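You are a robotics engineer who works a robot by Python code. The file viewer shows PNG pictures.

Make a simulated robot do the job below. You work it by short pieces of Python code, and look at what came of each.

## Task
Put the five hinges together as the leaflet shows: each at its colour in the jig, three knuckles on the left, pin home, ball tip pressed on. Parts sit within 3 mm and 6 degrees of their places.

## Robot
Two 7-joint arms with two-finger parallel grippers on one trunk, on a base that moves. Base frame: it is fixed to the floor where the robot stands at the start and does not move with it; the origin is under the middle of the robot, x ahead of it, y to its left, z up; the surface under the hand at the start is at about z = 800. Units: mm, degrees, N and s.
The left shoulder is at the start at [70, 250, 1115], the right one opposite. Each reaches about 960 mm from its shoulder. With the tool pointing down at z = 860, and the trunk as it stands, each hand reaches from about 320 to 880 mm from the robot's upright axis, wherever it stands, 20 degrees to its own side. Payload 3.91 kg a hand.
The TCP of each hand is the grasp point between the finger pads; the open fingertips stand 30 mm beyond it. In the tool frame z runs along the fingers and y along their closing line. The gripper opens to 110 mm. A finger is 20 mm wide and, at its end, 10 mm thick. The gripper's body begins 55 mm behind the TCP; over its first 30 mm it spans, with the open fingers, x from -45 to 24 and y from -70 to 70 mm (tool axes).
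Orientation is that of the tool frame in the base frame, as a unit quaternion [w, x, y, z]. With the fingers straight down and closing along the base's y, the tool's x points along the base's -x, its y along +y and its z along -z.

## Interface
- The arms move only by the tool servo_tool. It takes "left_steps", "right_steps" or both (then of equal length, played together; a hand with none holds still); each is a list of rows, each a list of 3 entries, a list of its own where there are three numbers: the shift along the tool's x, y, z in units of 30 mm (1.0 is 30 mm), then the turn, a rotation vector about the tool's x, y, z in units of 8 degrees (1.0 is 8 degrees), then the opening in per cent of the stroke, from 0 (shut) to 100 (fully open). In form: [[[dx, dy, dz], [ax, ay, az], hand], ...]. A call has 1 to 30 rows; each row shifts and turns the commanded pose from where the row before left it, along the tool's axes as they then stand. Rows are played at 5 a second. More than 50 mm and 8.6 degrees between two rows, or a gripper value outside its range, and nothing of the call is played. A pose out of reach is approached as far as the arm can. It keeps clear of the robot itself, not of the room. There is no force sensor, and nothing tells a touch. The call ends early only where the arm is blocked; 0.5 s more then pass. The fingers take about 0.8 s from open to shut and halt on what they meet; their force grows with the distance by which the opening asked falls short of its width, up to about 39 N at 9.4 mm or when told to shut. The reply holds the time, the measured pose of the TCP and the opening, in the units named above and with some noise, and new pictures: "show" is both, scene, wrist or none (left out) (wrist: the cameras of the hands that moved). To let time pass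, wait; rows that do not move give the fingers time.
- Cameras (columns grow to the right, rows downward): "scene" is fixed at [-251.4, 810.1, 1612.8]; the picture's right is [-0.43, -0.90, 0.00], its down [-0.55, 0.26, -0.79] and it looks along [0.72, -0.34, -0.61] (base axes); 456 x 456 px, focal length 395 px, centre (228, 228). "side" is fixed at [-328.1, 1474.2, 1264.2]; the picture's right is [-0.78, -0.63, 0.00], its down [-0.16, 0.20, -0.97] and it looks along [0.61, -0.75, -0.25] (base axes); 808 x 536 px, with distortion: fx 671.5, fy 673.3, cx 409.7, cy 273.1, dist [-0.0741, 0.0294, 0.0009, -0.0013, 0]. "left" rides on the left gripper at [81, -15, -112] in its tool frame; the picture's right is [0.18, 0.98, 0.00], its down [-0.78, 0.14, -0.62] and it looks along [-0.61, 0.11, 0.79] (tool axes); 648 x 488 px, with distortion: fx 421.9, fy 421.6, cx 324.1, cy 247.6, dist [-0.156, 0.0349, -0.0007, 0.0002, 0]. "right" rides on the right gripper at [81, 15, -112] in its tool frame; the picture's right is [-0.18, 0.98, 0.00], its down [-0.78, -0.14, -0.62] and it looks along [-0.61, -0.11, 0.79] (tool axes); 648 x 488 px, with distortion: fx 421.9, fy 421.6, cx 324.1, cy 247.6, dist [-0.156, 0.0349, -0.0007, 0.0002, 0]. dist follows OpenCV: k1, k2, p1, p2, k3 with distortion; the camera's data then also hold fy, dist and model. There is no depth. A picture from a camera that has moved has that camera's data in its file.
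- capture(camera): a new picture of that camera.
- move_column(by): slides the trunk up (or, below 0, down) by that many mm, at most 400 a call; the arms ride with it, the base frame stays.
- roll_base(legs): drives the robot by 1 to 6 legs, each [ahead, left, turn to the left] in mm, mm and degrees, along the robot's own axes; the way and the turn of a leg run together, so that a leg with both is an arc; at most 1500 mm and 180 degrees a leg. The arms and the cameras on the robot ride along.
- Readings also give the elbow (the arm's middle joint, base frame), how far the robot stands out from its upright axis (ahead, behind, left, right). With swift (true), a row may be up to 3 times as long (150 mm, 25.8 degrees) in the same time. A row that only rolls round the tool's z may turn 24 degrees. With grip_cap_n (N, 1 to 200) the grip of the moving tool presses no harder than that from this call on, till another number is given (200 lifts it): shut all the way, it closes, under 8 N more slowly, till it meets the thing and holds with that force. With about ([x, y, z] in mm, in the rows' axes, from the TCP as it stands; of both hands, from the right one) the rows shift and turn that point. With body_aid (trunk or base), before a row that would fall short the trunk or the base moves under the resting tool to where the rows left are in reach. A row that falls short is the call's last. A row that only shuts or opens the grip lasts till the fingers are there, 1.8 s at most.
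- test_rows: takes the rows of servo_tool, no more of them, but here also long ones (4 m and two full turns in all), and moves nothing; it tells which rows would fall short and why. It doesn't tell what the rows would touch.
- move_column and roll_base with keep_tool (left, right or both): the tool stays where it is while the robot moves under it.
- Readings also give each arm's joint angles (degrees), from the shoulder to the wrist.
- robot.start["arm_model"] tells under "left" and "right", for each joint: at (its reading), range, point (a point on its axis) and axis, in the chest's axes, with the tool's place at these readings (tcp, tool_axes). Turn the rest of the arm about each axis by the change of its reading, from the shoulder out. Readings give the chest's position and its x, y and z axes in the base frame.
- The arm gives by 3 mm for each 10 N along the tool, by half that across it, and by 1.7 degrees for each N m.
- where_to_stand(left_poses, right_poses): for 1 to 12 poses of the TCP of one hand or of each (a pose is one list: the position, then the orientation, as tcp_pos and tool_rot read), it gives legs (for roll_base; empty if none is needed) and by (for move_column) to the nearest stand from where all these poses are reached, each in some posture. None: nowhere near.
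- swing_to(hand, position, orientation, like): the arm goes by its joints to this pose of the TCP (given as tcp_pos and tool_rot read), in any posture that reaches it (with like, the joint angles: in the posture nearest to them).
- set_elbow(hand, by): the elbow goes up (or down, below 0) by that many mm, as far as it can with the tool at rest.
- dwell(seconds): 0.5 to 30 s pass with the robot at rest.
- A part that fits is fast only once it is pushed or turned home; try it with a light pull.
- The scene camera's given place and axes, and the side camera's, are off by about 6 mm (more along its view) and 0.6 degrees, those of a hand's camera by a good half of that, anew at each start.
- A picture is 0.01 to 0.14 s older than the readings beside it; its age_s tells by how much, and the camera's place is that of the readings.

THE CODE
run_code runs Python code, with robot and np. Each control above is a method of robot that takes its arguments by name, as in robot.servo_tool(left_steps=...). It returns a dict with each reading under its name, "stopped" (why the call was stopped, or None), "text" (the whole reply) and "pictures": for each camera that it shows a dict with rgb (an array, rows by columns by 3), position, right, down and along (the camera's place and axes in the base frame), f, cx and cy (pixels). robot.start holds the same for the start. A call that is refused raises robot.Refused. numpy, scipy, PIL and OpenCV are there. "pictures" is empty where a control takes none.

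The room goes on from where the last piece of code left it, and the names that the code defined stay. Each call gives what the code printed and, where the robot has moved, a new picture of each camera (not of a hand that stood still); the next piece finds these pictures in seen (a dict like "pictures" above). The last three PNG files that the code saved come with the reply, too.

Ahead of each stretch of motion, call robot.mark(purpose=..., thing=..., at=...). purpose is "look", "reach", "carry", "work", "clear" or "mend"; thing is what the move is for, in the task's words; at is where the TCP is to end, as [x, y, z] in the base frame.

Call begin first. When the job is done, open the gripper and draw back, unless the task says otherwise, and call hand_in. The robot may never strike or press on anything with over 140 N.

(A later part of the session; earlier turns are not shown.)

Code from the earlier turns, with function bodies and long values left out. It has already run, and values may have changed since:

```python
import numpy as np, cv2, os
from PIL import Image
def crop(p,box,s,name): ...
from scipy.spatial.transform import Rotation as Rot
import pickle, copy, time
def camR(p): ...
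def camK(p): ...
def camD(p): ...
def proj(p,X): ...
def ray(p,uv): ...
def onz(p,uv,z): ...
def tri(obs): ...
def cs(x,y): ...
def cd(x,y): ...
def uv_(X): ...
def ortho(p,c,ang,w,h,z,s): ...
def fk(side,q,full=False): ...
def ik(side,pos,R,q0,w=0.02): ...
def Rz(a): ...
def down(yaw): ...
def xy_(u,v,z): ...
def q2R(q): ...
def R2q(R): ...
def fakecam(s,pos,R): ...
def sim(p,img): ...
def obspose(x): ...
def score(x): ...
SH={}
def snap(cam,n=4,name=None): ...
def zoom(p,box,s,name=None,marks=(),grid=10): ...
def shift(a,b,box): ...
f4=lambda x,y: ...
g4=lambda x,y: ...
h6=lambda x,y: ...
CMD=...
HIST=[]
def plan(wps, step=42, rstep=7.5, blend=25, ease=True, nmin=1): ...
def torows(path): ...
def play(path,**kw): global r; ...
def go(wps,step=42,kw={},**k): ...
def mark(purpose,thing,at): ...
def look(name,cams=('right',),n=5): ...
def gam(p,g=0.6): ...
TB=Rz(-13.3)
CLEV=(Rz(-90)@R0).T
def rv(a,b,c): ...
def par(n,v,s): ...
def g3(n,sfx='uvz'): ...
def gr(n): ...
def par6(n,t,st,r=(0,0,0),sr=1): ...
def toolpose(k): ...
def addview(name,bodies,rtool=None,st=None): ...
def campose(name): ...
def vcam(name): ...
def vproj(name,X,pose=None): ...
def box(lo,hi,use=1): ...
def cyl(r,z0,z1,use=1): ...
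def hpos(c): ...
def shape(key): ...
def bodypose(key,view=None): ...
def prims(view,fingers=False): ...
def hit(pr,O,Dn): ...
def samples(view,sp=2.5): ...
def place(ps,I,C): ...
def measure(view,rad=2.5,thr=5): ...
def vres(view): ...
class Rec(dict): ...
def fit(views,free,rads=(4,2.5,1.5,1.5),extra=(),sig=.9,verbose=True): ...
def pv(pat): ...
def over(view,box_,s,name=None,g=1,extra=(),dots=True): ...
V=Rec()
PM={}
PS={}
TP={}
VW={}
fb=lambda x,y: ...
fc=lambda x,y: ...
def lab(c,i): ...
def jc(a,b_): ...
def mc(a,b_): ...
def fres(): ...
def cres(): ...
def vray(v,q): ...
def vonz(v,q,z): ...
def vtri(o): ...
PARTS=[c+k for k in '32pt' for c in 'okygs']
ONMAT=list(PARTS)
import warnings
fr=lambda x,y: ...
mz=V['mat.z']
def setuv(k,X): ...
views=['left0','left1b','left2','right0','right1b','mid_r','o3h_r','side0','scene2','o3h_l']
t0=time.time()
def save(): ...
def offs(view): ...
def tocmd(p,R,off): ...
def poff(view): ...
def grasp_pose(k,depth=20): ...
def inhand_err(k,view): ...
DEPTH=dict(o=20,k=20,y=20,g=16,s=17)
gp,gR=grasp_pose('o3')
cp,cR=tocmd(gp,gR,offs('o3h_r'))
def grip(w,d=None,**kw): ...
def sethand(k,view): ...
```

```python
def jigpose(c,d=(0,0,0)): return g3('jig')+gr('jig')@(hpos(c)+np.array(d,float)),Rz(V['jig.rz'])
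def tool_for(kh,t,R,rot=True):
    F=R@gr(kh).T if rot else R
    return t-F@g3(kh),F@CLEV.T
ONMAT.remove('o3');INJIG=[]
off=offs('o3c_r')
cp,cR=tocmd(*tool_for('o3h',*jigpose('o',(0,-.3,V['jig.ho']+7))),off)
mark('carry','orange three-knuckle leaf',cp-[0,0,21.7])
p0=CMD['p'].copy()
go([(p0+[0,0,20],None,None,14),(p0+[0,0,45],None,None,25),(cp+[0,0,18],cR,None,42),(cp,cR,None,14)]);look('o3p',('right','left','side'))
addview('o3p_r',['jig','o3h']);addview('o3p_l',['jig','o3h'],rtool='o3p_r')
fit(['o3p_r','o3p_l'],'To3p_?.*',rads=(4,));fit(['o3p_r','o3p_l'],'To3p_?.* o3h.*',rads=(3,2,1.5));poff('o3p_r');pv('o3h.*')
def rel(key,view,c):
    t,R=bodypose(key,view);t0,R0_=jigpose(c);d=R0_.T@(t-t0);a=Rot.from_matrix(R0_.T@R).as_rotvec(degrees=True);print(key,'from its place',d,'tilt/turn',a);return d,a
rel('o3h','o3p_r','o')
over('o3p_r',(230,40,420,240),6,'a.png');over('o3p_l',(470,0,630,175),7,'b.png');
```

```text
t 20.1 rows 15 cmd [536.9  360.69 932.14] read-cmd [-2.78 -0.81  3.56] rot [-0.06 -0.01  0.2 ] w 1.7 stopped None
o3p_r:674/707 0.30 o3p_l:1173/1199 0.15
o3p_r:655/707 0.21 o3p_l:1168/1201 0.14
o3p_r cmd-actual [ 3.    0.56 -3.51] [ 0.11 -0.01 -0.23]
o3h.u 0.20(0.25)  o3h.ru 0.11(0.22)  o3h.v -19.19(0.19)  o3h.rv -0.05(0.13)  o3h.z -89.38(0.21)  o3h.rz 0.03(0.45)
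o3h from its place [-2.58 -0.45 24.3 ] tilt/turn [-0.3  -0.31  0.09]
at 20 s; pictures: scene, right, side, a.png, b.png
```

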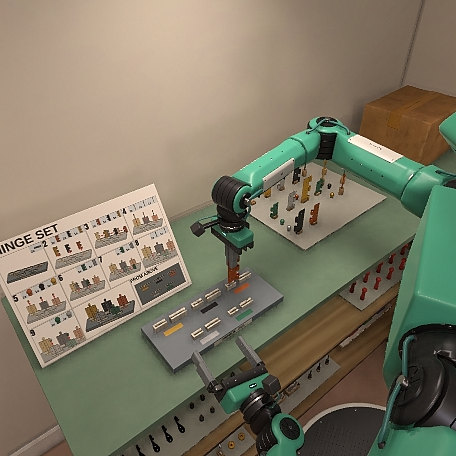

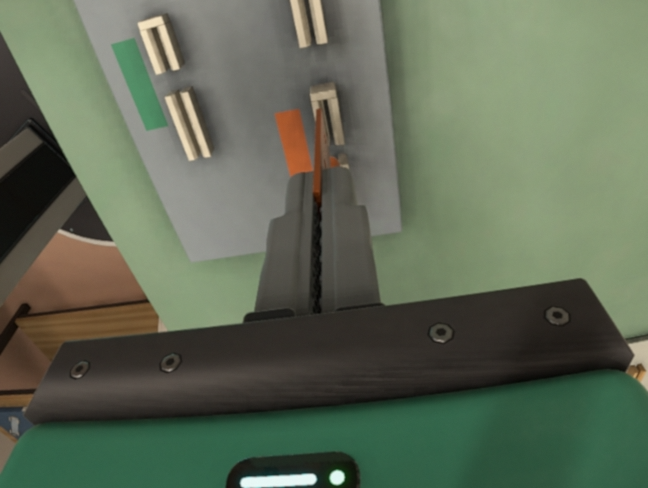

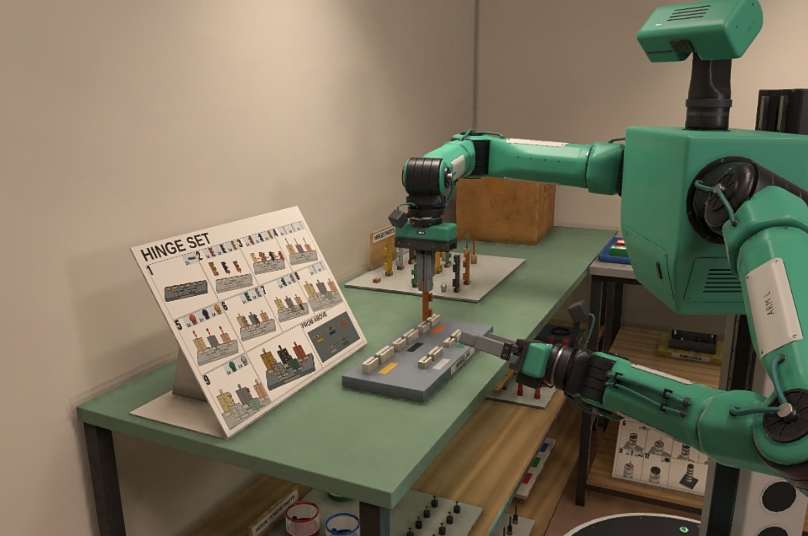

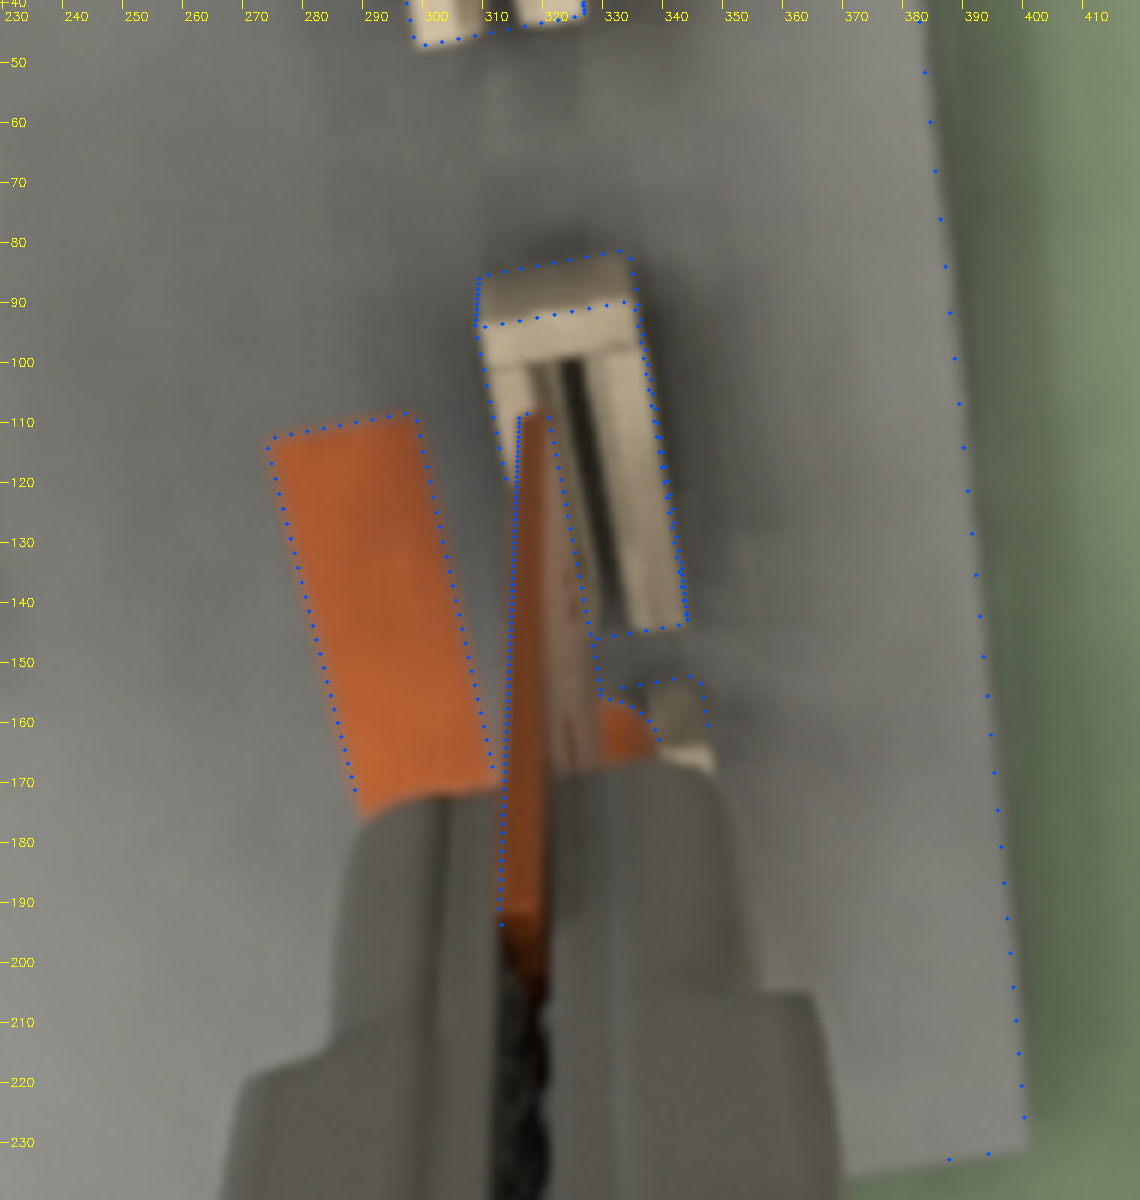

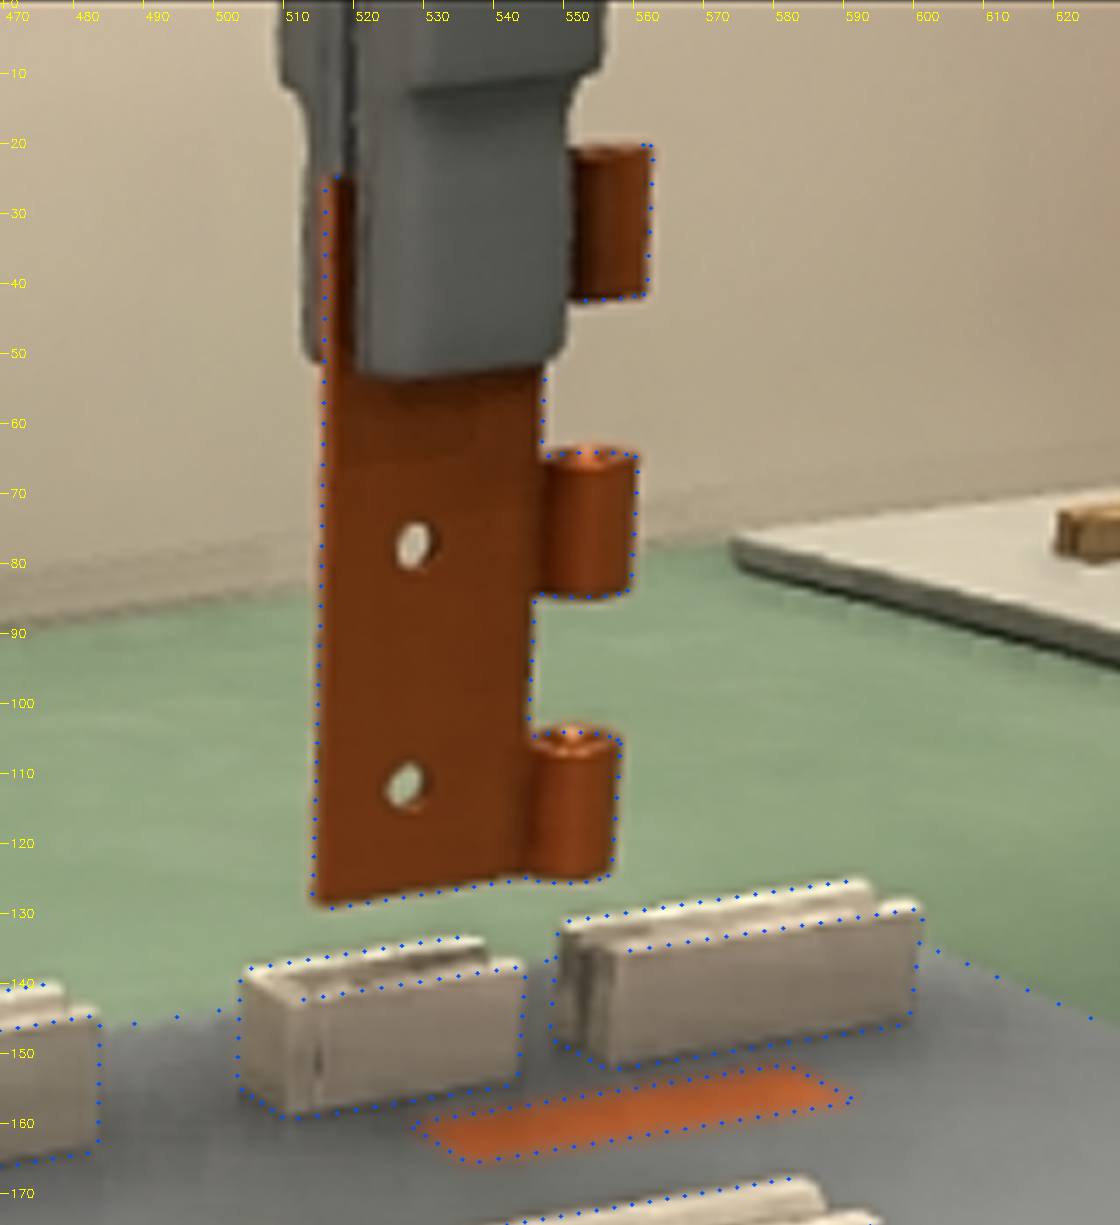

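```python
views=['left0','left1b','left2','right0','right1b','mid_r','o3h_r','side0','scene2','o3g_r','o3c_r','o3p_r','o3p_l']
t0=time.time();fit(views,'*',rads=(1.5,1.5),extra=(fres,));print(time.time()-t0)
pv('H[lr]*');pv('jig.* mat.* f.*');pv('H.* W.* T rk gap r0 rb? o3h.*');poff('o3p_r');poff('o3c_r');rel('o3h','o3p_r','o')
def injig(X,c): t0,R_=jigpose(c);return R_.T@(X-t0)
zt=V['jig.z']+V['jig.ho']
for q in [(313,93.5),(333,90.3),(313,100.8),(333,97.8),(323,99.7),(327,99.2),(317,101),(331,98.5),(335,145),(343.5,144)]: print(q,injig(vonz('o3p_r',q,zt),'o'))
Image.fromarray(np.hstack([zoom(gam(SH['o3p_r'],.8),(295,75,355,175),11),zoom(gam(SH['o3p_r'],.8),(130,5,195,105),11)])).save('a.png')
```

```text
left0:543/584 0.13 left1b:176/186 0.14 left2:1128/1150 0.14 right0:685/704 0.15 right1b:1083/1132 0.14 mid_r:641/655 0.13 o3h_r:870/913 0.15 side0:918/987 0.22 scene2:621/650 0.18 o3g_r:619/656 0.16 o3c_r:463/493 0.17 o3p_r:652/704 0.17 o3p_l:1166/1201 0.15
14.585471153259277
Hleft.u -2.33(0.62)  Hleft.ru -0.02(0.07)  Hleft.v -0.08(0.57)  Hleft.rv -0.05(0.06)  Hleft.z -0.89(0.56)  Hleft.rz -0.22(0.05)  Hright.u 1.43(0.25)  Hright.ru -0.08(0.05)  Hright.v 0.49(0.17)  Hright.rv -0.10(0.06)  Hright.z 0.36(0.34)  Hright.rz 0.05(0.05)
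jig.u 537.20(0.36)  jig.ru -0.00(0.03)  jig.v 450.54(0.32)  jig.rv -0.01(0.03)  jig.z 821.39(0.42)  jig.rz 0.31(0.05)  jig.u0 -115.02(0.18)  jig.u1 34.33(0.11)  jig.v0 -179.06(0.30)  jig.v1 169.29(0.28)  jig.d 74.94(0.10)  jig.vo -109.89(0.22)  jig.vy 109.96(0.21)  jig.vg -54.99(0.18)  jig.vs 54.95(0.17)  jig.hw 6.67(0.03)  jig.g 6.11(0.07)  jig.lu 21.93(0.06)  jig.lw 6.98(0.04)  jig.ll 24.97(0.06)  jig.vk 0.00(0.00)  jig.lz 0.65(0.07)  jig.hg 10.75(0.09)  jig.Lg 32.15(0.16)  jig.Rg 43.95(0.23)  jig.hs 12.80(0.08)  jig.Ls 34.28(0.22)  jig.Rs 45.92(0.28)  jig.ho 14.73(0.13)  jig.Lo 36.27(0.21)  jig.Ro 47.93(0.27)  jig.hk 16.61(0.11)  jig.Lk 38.30(0.29)  jig.Rk 50.04(0.21)  jig.hy 18.59(0.10)  jig.Ly 40.17(0.31)  jig.Ry 52.03(0.31)  mat.u 526.58(0.32)  mat.ru 0.02(0.03)  mat.v 73.94(0.32)  mat.rv 0.01(0.03)  mat.z 808.20(0.42)  mat.rz 1.72(0.05)  mat.l 459.61(0.60)  mat.w 359.87(0.36)  f.x 9.59(0.06)  f.z 30.05(0.26)  f.dw 0.87(0.10)
H.g 60.00(0.09)  W.g 27.88(0.11)  H.s 69.99(0.10)  W.s 29.97(0.22)  H.o 79.99(0.09)  W.o 31.72(0.12)  H.k 90.00(0.10)  W.k 33.31(0.18)  H.y 100.00(0.10)  W.y 35.76(0.46)  T 2.32(0.08)  rk 5.42(0.04)  gap 1.69(0.13)  r0 6.50(0.08)  rb2 2.85(0.07)  rb3 2.86(0.10)  o3h.u -0.12(0.23)  o3h.ru 0.09(0.22)  o3h.v -19.29(0.25)  o3h.rv 0.07(0.12)  o3h.z -89.61(0.31)  o3h.rz -0.26(0.43)
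o3p_r cmd-actual [ 2.49  0.48 -3.21] [ 0.1   0.   -0.22]
o3c_r cmd-actual [-0.53  0.39 -1.27] [-0.15 -0.28 -0.18]
o3h from its place [-2.96 -0.33 24.48] tilt/turn [-0.3 -0.2 -0.2]
(313, 93.5) [-4.61 36.06 14.73]
(333, 90.3) [ 5.55 35.89 14.73]
(313, 100.8) [-5.33 32.33 14.73]
(333, 97.8) [ 4.91 32.06 14.73]
(323, 99.7) [-0.24 31.98 14.73]
(327, 99.2) [ 1.8  31.88 14.73]
(317, 101) [-3.36 31.86 14.73]
(331, 98.5) [ 3.85 31.88 14.73]
(335, 145) [ 1.67  6.15 14.73]
(343.5, 144) [ 6.27  5.92 14.73]
at 20 s; pictures: a.png
```

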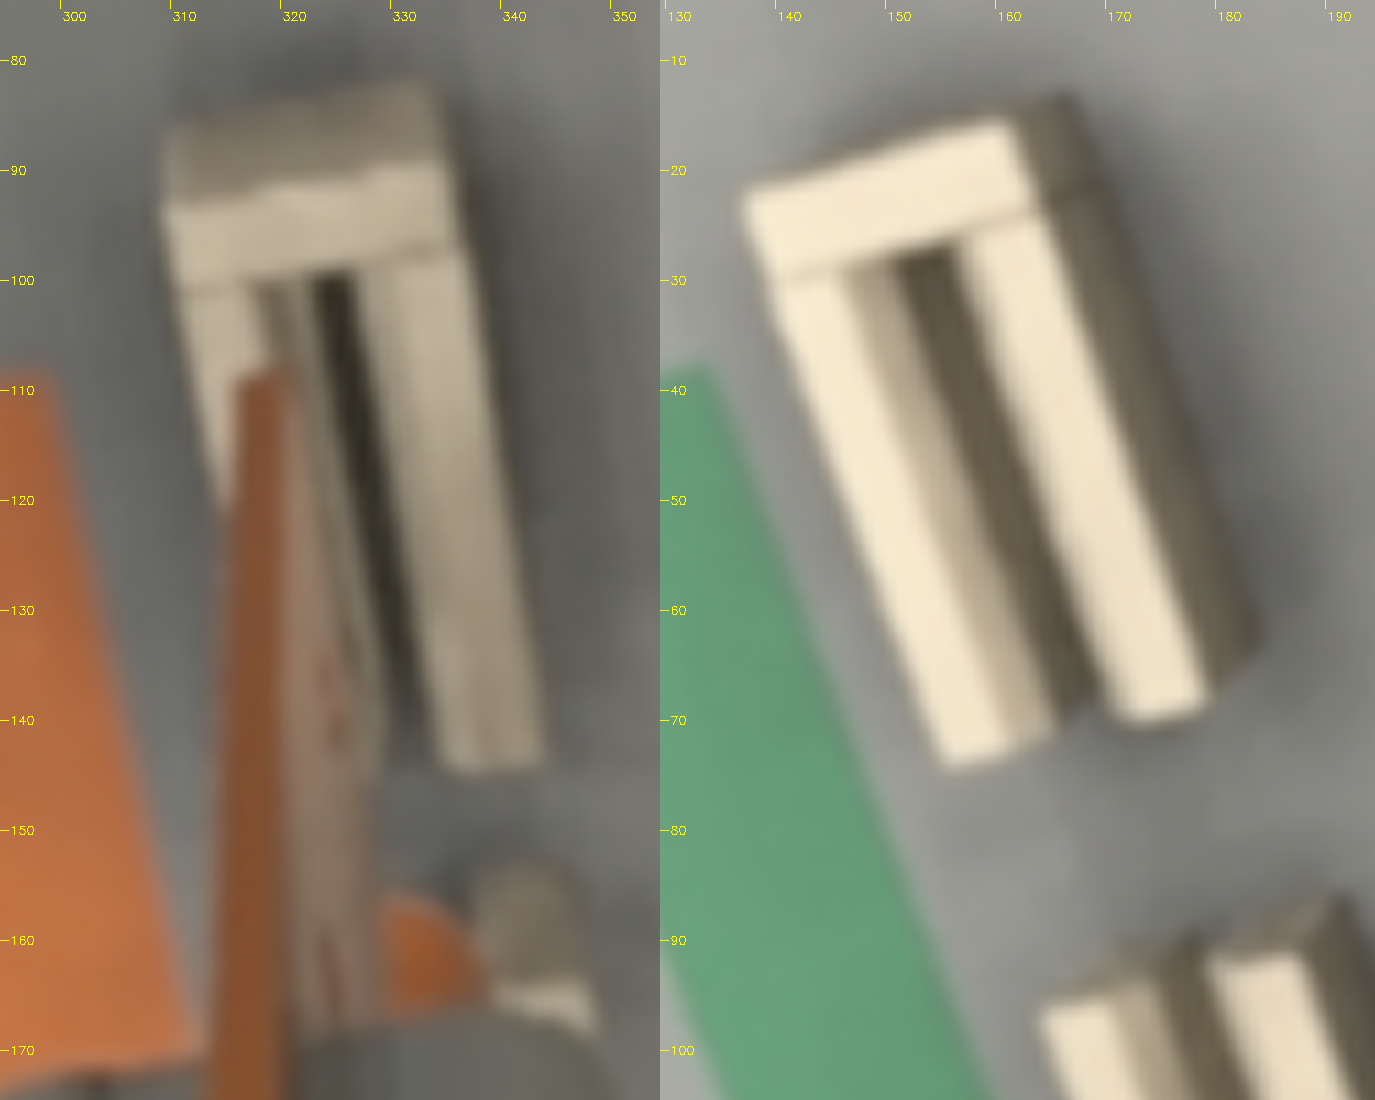

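```python
def aim(kh,view,c,d,rot=True):
    cp,cR=tocmd(*tool_for(kh,*jigpose(c,d),rot=rot),offs(view));return cp,cR
def both(name,kh,free='',rads=(3,2,1.5),cams=('right','left'),prev=()):
    look(name,cams);bd=['jig']+INJIG+([kh] if kh else [])
    addview(name+'_r',bd,st=1.);addview(name+'_l',bd,rtool=name+'_r',st=1.)
    vs=[name+'_r',name+'_l']
    fit(vs,'T%s_?.*'%name,rads=(4,2.5),verbose=False)
    fit(vs+list(prev),'T%s_?.* %s %s'%(name,kh+'.*' if kh else '',free),rads=rads);poff(name+'_r')
    if kh: pv(kh+'.*')
def duo(name,c,zc,hw=30,fn='a.png',dots=True,g=.85,dv=0,hr=None):
    X=jigpose(c,(0,dv,zc))[0];ims=[]
    for v in(name+'_r',name+'_l'):
        q=vproj(v,X);k=VW[v]['p']['f']/np.linalg.norm(X-campose(v)[0]);h=int((hr if hr and v[-1]=='r' else hw)*k);s=700/(2*h)
        im=over(v,(int(q[0])-h,int(q[1])-h,int(q[0])+h,int(q[1])+h),s,g=g,dots=dots);ims.append(cv2.resize(im,(700,700)))
    Image.fromarray(np.hstack(ims)).save(fn)
V['o3h.rz']=V['o3h.rz']*.5
cp,cR=aim('o3h','o3p_r','o',(0,-.4,V['jig.ho']+1.8))
go([(cp,cR,None,6)]);both('o3q','o3h',prev=('o3p_r','o3p_l'));rel('o3h','o3q_r','o');duo('o3q','o',18,28,dv=16)
```

```text
t 21.7 rows 3 cmd [540.14 360.17 924.29] read-cmd [-1.81 -2.    1.81] rot [-0.15  0.25  0.29] w 1.7 stopped None
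o3q_r:673/726 0.18 o3q_l:1143/1187 0.15 o3p_r:654/704 0.16 o3p_l:1166/1201 0.14
o3q_r cmd-actual [ 0.95  0.29 -1.84] [ 0.12 -0.26 -0.14]
o3h.u 0.07(0.18)  o3h.ru 0.07(0.17)  o3h.v -19.35(0.13)  o3h.rv -0.01(0.10)  o3h.z -89.56(0.12)  o3h.rz -0.10(0.35)
o3h from its place [ 1.28 -0.31 15.22] tilt/turn [-0.05  0.18 -0.06]
at 22 s; pictures: scene, right, side, a.png
```

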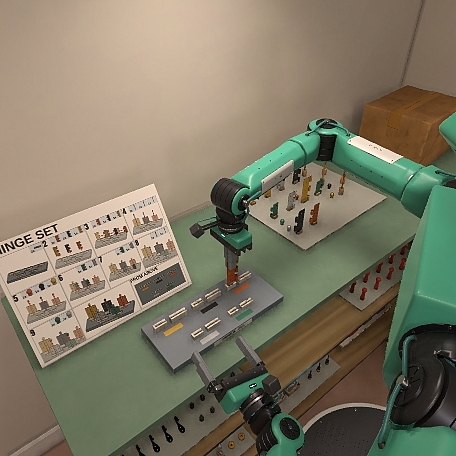

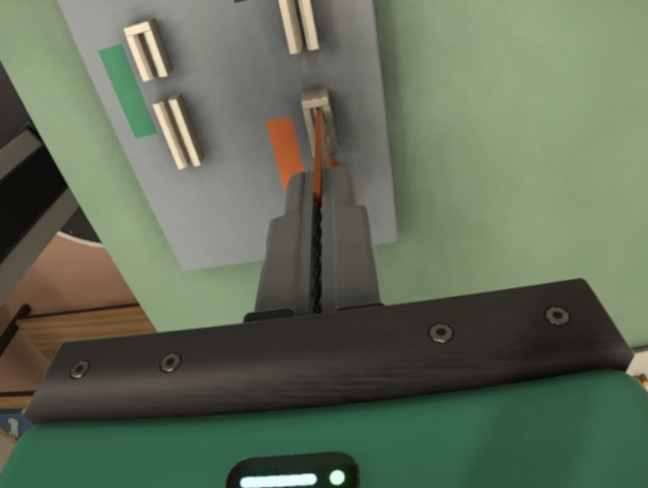

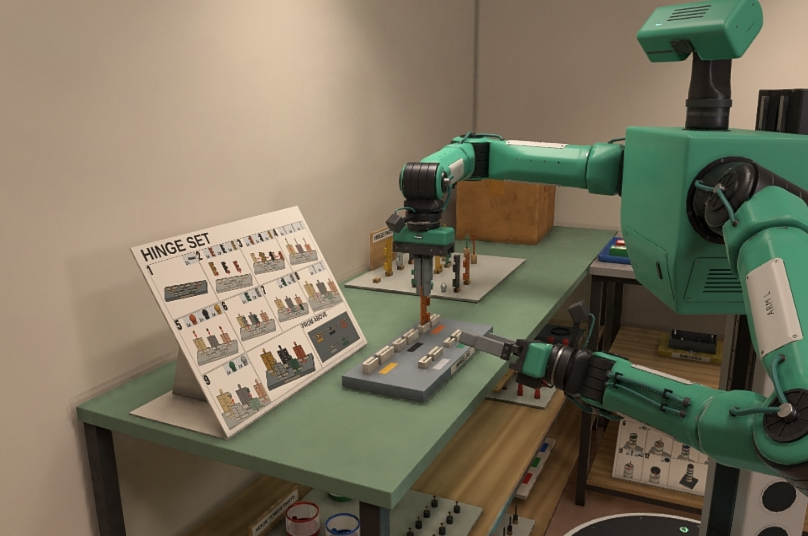

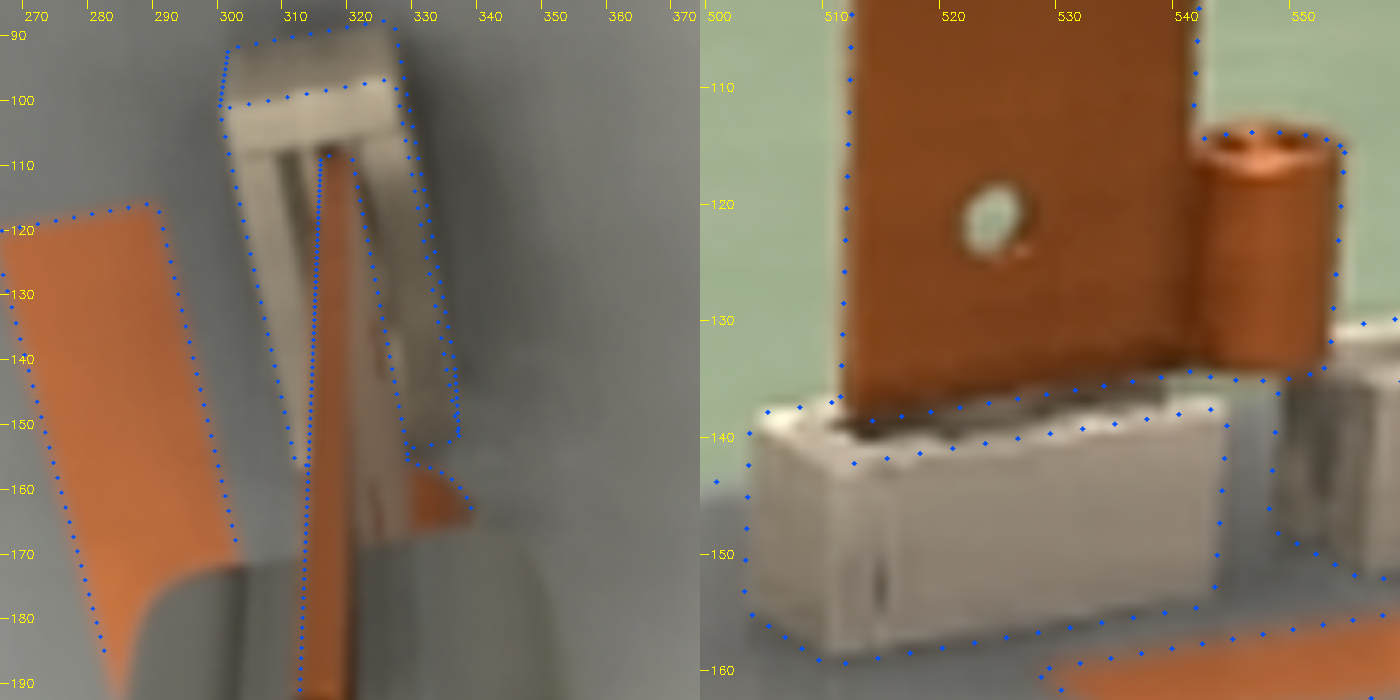

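```python
def mv(d,step=4,g=None,**kw):
    return go([(CMD['p']+TB.T@np.array(d,float),None,g,step)],**kw)
p0=CMD['p'].copy()
go([(p0+TB.T@[-1.0,-.1,-1.5],None,None,3),(p0+TB.T@[-1.0,-.1,-6.5],None,None,4)]);both('o3r','o3h');rel('o3h','o3r_r','o');duo('o3r','o',18,28,dv=16)
```

```text
t 22.6 rows 3 cmd [539.14 360.07 917.79] read-cmd [-1.06 -0.82  0.71] rot [-0.04  0.48  0.29] w 1.4 stopped None
o3r_r:655/707 0.17 o3r_l:1134/1169 0.15
o3r_r cmd-actual [ 0.51  0.97 -2.25] [ 0.11 -0.5  -0.17]
o3h.u -0.11(0.27)  o3h.ru 0.11(0.25)  o3h.v -19.26(0.23)  o3h.rv 0.17(0.17)  o3h.z -89.48(0.22)  o3h.rz 0.13(0.47)
o3h from its place [ 0.19 -0.97  9.21] tilt/turn [0.01 0.6  0.21]
at 23 s; pictures: scene, right, side, a.png
```

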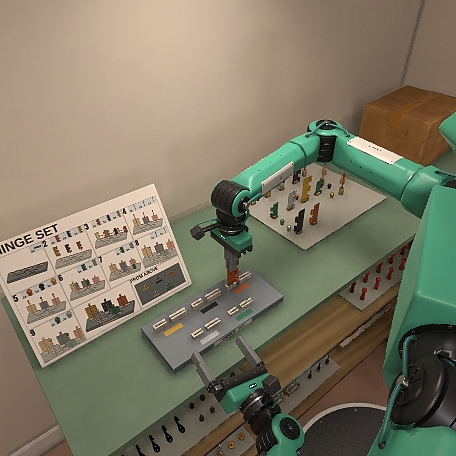

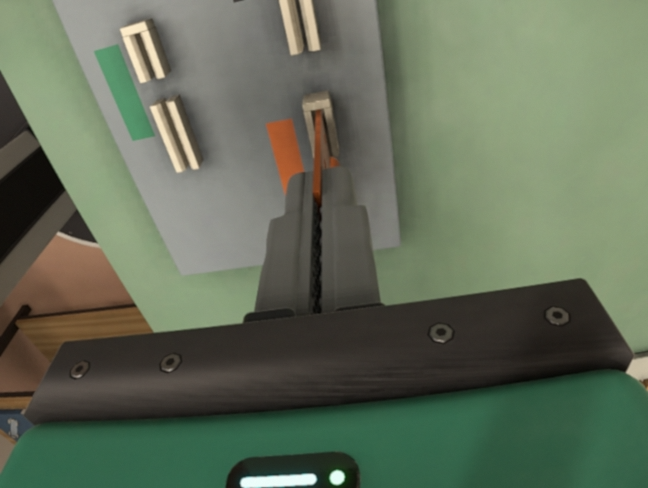

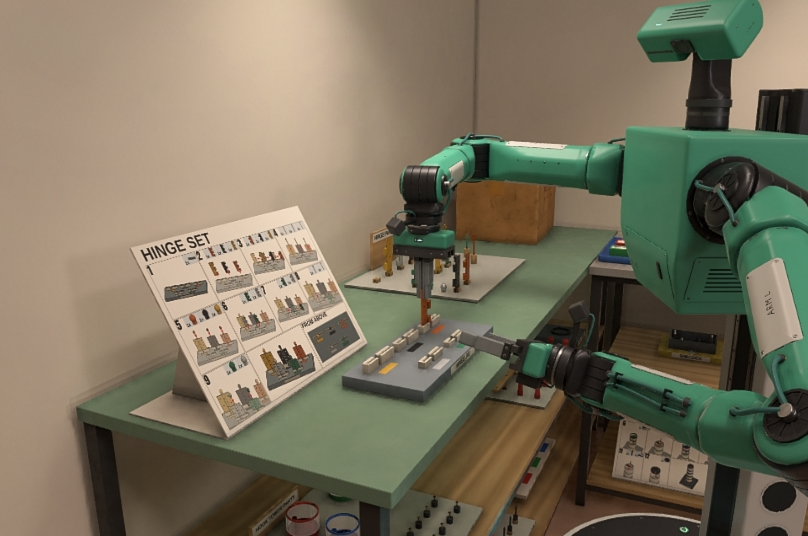

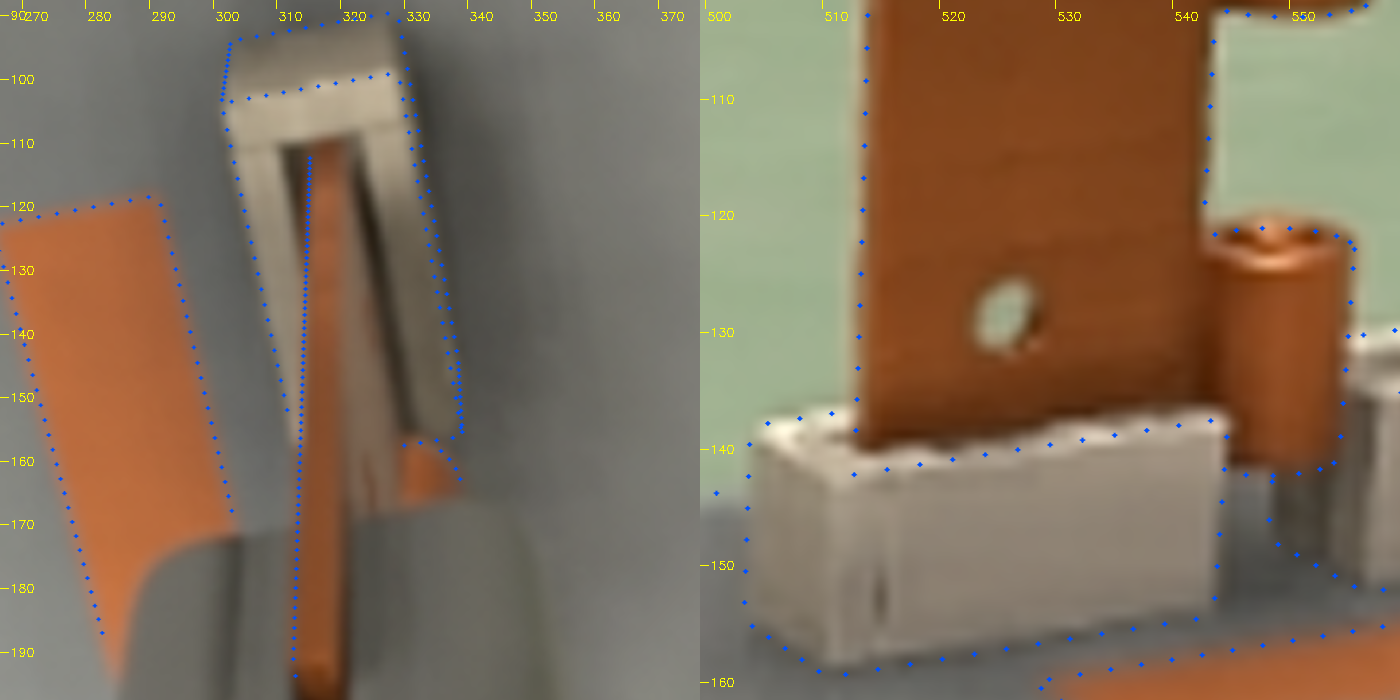

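```python
p0=CMD['p'].copy()
go([(p0+TB.T@[-.5,.3,-7],None,None,5),(p0+TB.T@[-.5,1.0,-9.6],None,None,3)]);both('o3s','o3h');rel('o3h','o3s_r','o');duo('o3s','o',18,28,dv=16)
```

```text
t 23.7 rows 4 cmd [538.64 361.07 908.19] read-cmd [-1.26 -0.83  4.21] rot [-0.06  0.32  0.13] w 1.5 stopped None
o3s_r:662/711 0.18 o3s_l:1129/1157 0.15
o3s_r cmd-actual [ 0.46  1.4  -2.75] [ 0.1  -0.28 -0.1 ]
o3h.u -0.05(0.32)  o3h.ru 0.15(0.28)  o3h.v -19.18(0.25)  o3h.rv 0.25(0.22)  o3h.z -89.50(0.24)  o3h.rz 0.19(0.51)
o3h from its place [ 0.12 -0.31  0.08] tilt/turn [0.06 0.46 0.19]
at 24 s; pictures: scene, right, side, a.png
```

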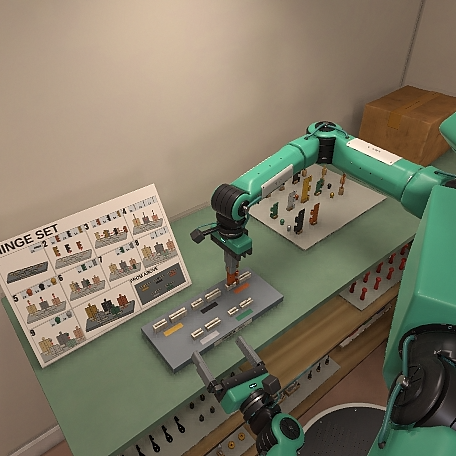

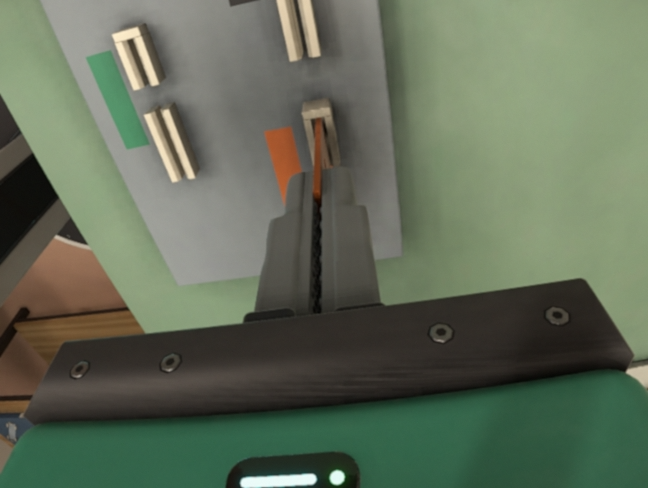

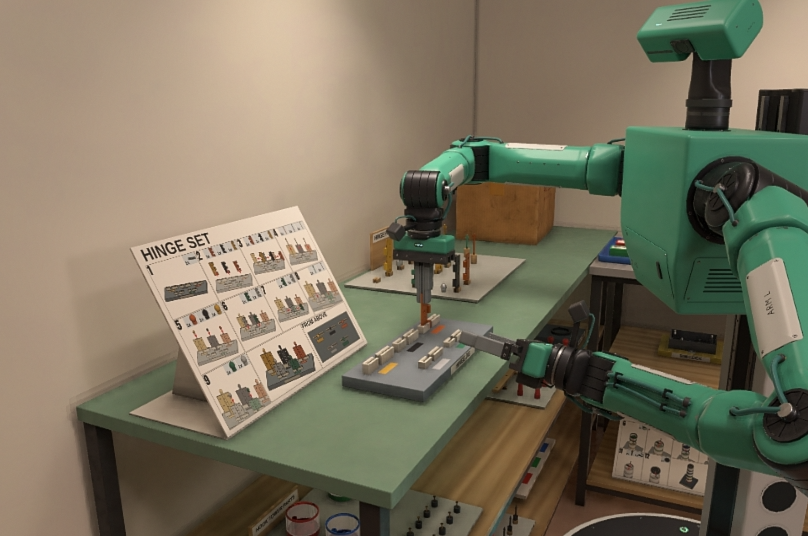

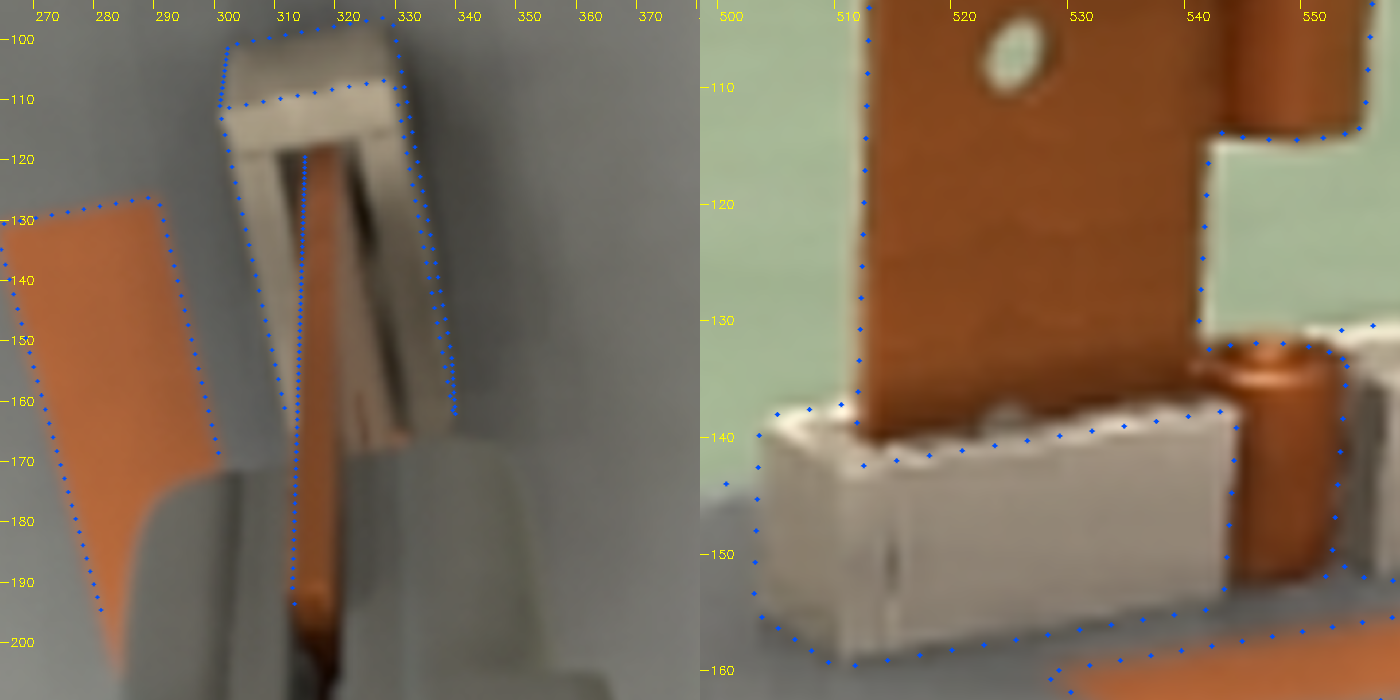

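```python
def tojig(k,view):
    t,R=bodypose(k+'h',view);a=Rot.from_matrix(R).as_rotvec(degrees=True);par6(k+'j',t,(1,1,1),r=a,sr=(1,2,2));INJIG.append(k+'j')
mark('clear','orange three-knuckle leaf',CMD['p'])
grip(24);tojig('o3','o3s_r')
both('o3t',None,free='o3j.*');rel('o3j','o3t_r','o');duo('o3t','o',48,55,dv=12)
```

```text
t 24.4 rows 1 cmd [538.64 361.07 908.19] read-cmd [-0.92 -0.7   3.71] rot [-0.01  0.07  0.13] w 23.5 stopped None
o3t_r:889/947 0.17 o3t_l:1116/1150 0.15
o3t_r cmd-actual [ 0.56  0.7  -2.55] [ 0.03 -0.11 -0.14]
o3j from its place [ 0.1  -0.48  0.43] tilt/turn [-0.21  0.05  0.01]
at 24 s; pictures: scene, right, side, a.png
```

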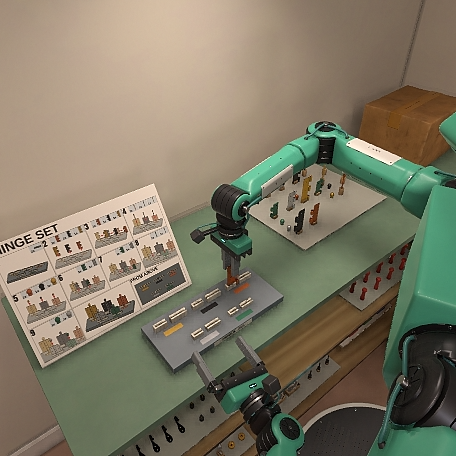

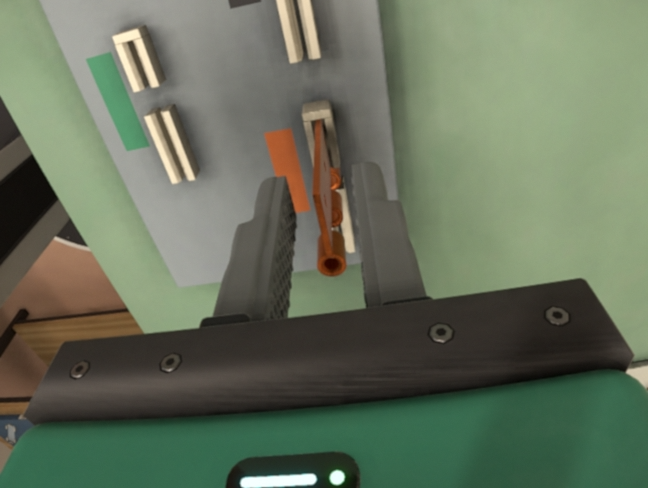

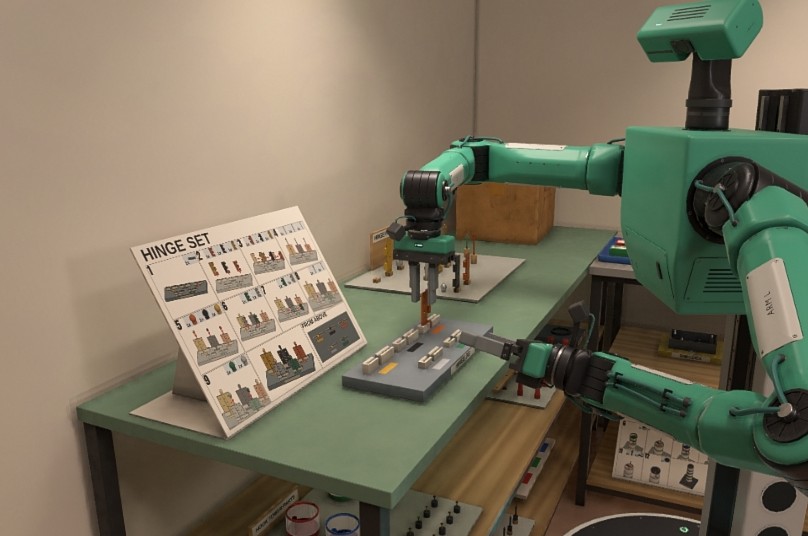

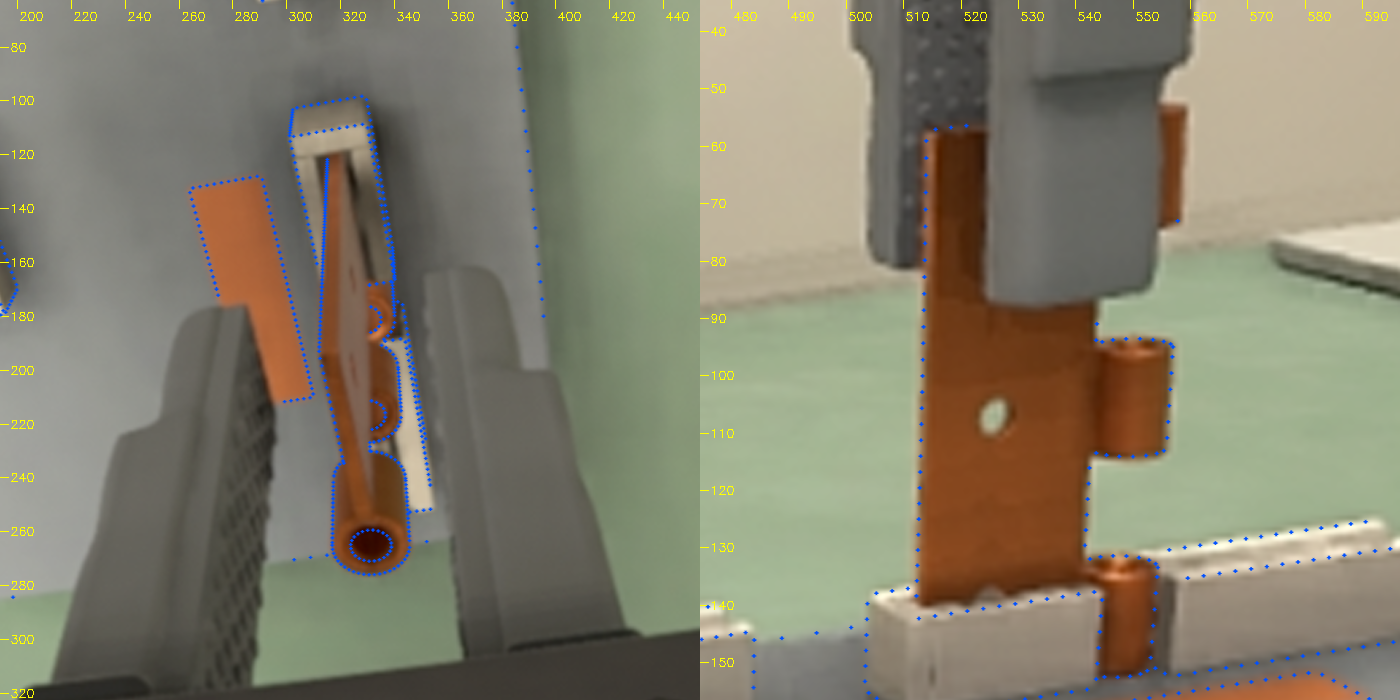

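```python
OFF0=(np.array([.4,.6,-1.8]),rv(0,-.15,-.17))
def gridpts(lo,hi,s=5):
    ax=[np.linspace(a,b,max(2,int(abs(b-a)/s)+1)) for a,b in zip(lo,hi)];G=np.stack(np.meshgrid(*ax),-1).reshape(-1,3)
    return G[(np.isclose(G,lo)|np.isclose(G,hi)).any(1)]
def obstacles():
    o=[]
    for key in ONMAT+INJIG+['jig','mat']:
        t,R=bodypose(key)
        for ty,c,d,use in shape(key):
            if ty in('box','cyl','sph'): o.append((key,ty,t+R@c,R,d))
    for key in PARTS:
        if key not in ONMAT:
            t,R=bodypose(key)
            if key[1]=='p': o.append((key+'_hold','cyl',t+[0,0,12.5],R,np.array([9,9,12.5])))
            elif key[1]!='t': o.append((key+'_hold','box',t+R@[0,(19 if key[1]=='3' else -19),4],R,np.array([7,12,4])))
    o.append(('sign','box',np.array([895,-140,860]),Rz(1.7),np.array([8,110,55])))
    o.append(('leaflet','box',np.array([690,650,935]),rv(0,33,0),np.array([8,250,165])))
    o.append(('lefthand','box',np.array([260,545,900]),np.eye(3),np.array([115,85,45])))
    return o
def clear(path,held=None,skip=(),nsub=3,top=4):
    ob=[o for o in obstacles() if o[0] not in skip];best={};prev=(CMD['p'],CMD['R'],CMD['g'])
    body=np.r_[gridpts((-45,-70,-85),(24,70,-55),8),gridpts((55,-10,-140),(110,40,-90),12)]
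    hp=None
    if held:
        hp=np.concatenate([gridpts(c-d,c+d,4) for ty,c,d,use in shape(held) if ty in('box','cyl','sph')])@gr(held).T+g3(held)
    for nx in path:
        for s in np.arange(1,nsub+1)/nsub:
            p=TB@(prev[0]*(1-s)+nx[0]*s)-OFF0[0];R=TB@nx[1];w=max(prev[2]*(1-s)+nx[2]*s,2)*.55
            f=np.concatenate([gridpts((-10,q*w,8),(10,q*(w+10),30),4) for q in(-1,1)]+[gridpts((-10,q*w,-55),(10,q*(w+18),8),7) for q in(-1,1)])
            sets={'finger':p+f@R.T,'body':p+body@R.T}
            if held: sets['held']=p+hp@(R@CLEV).T
            for nm,X in sets.items():
                for key,ty,c,Rb,d in ob:
                    if np.linalg.norm(c-p)>260+np.linalg.norm(d): continue
                    q=(X-c)@Rb
                    if ty=='box': e=np.abs(q)-d
                    elif ty=='cyl': e=np.c_[np.hypot(q[:,0],q[:,1])-d[0],np.abs(q[:,2])-d[2]]
                    else: e=(np.linalg.norm(q,axis=1)-d[0])[:,None]
                    dist=(np.linalg.norm(np.maximum(e,0),axis=1)+np.minimum(e.max(1),0)).min()
                    best[nm,key]=min(best.get((nm,key),1e9),dist)
        prev=nx
    o=sorted(best.items(),key=lambda a:a[1]);print('clearance',[(a,b,round(float(x),1)) for (a,b),x in o[:top]]);return o[0][1] if o else 1e9
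UP=np.array([0,0,1.])
def atz(p,z): return np.array([p[0],p[1],z])
def reach_path(k,gp,gR,w,hover,ztrav=968,lift=None):
    cp,cR=tocmd(gp,gR,OFF0);p0=CMD['p'];h=cp+UP*hover
    z0=p0[2]+(lift or 32);zt=max(ztrav,h[2]+6)
    a=atz(p0,z0);e=atz(h,zt);m=a+(e-a)*.3;m[2]=max(zt,z0)
    return plan([(a,None,None,22),(m,None,None,42),(e,cR,w,42),(h,cR,w,14)]),cp
gp,gR=grasp_pose('k3');path,cp=reach_path('k3',gp,gR,24,38)
print(len(path));clear(path)
print(robot.test_rows(right_steps=torows(path))['text'])
```

```text
19
clearance [('finger', 'o3j', 4.2), ('finger', 'k3', 20.8), ('finger', 'sign', 41.1), ('finger', 'y2', 45.8)]
every row is in reach
at 24 s; pictures: scene, side
```

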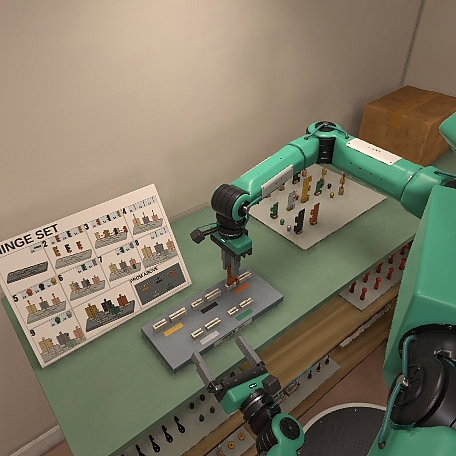

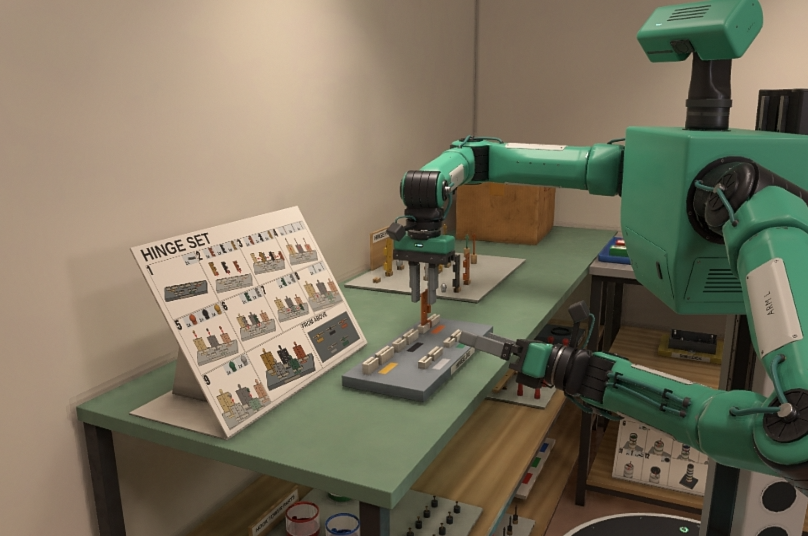

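```python
path,cp=reach_path('k3',gp,gR,24,38,lift=44)
if clear(path)>6:
    mark('reach','black three-knuckle leaf',cp);play(path)
def matlook(name,free='',rads=(4,2.5,1.5,1.5),skip=(),prev=()):
    look(name,('right',));v=name+'_r';addview(v,['mat']+[k for k in ONMAT if k not in skip])
    fit([v],'T%s.*'%v,rads=(4,2.5),verbose=False);fit([v]+list(prev),'T%s.* '%v+free,rads=rads);poff(v);return v
v=matlook('k3h');pv('Tk3h_r.*')
over(v,(0,20,520,330),2.9,'a.png');
```

```text
clearance [('finger', 'o3j', 9.2), ('finger', 'k3', 20.8), ('finger', 'sign', 41.1), ('finger', 'y2', 45.9)]
t 29.5 rows 20 cmd [ 824.89 -190.81  944.4 ] read-cmd [ 0.44  1.26 -0.7 ] rot [0.07 0.06 0.21] w 23.5 stopped None
k3h_r:841/898 0.35
k3h_r cmd-actual [-0.58  0.23  0.37] [-0.01 -0.06 -0.27]
Tk3h_r.u 0.09(0.07)  Tk3h_r.ru -0.02(0.04)  Tk3h_r.v -0.70(0.09)  Tk3h_r.rv -0.00(0.04)  Tk3h_r.z -0.51(0.12)  Tk3h_r.rz 0.14(0.03)
at 29 s; pictures: scene, right, side, a.png
```

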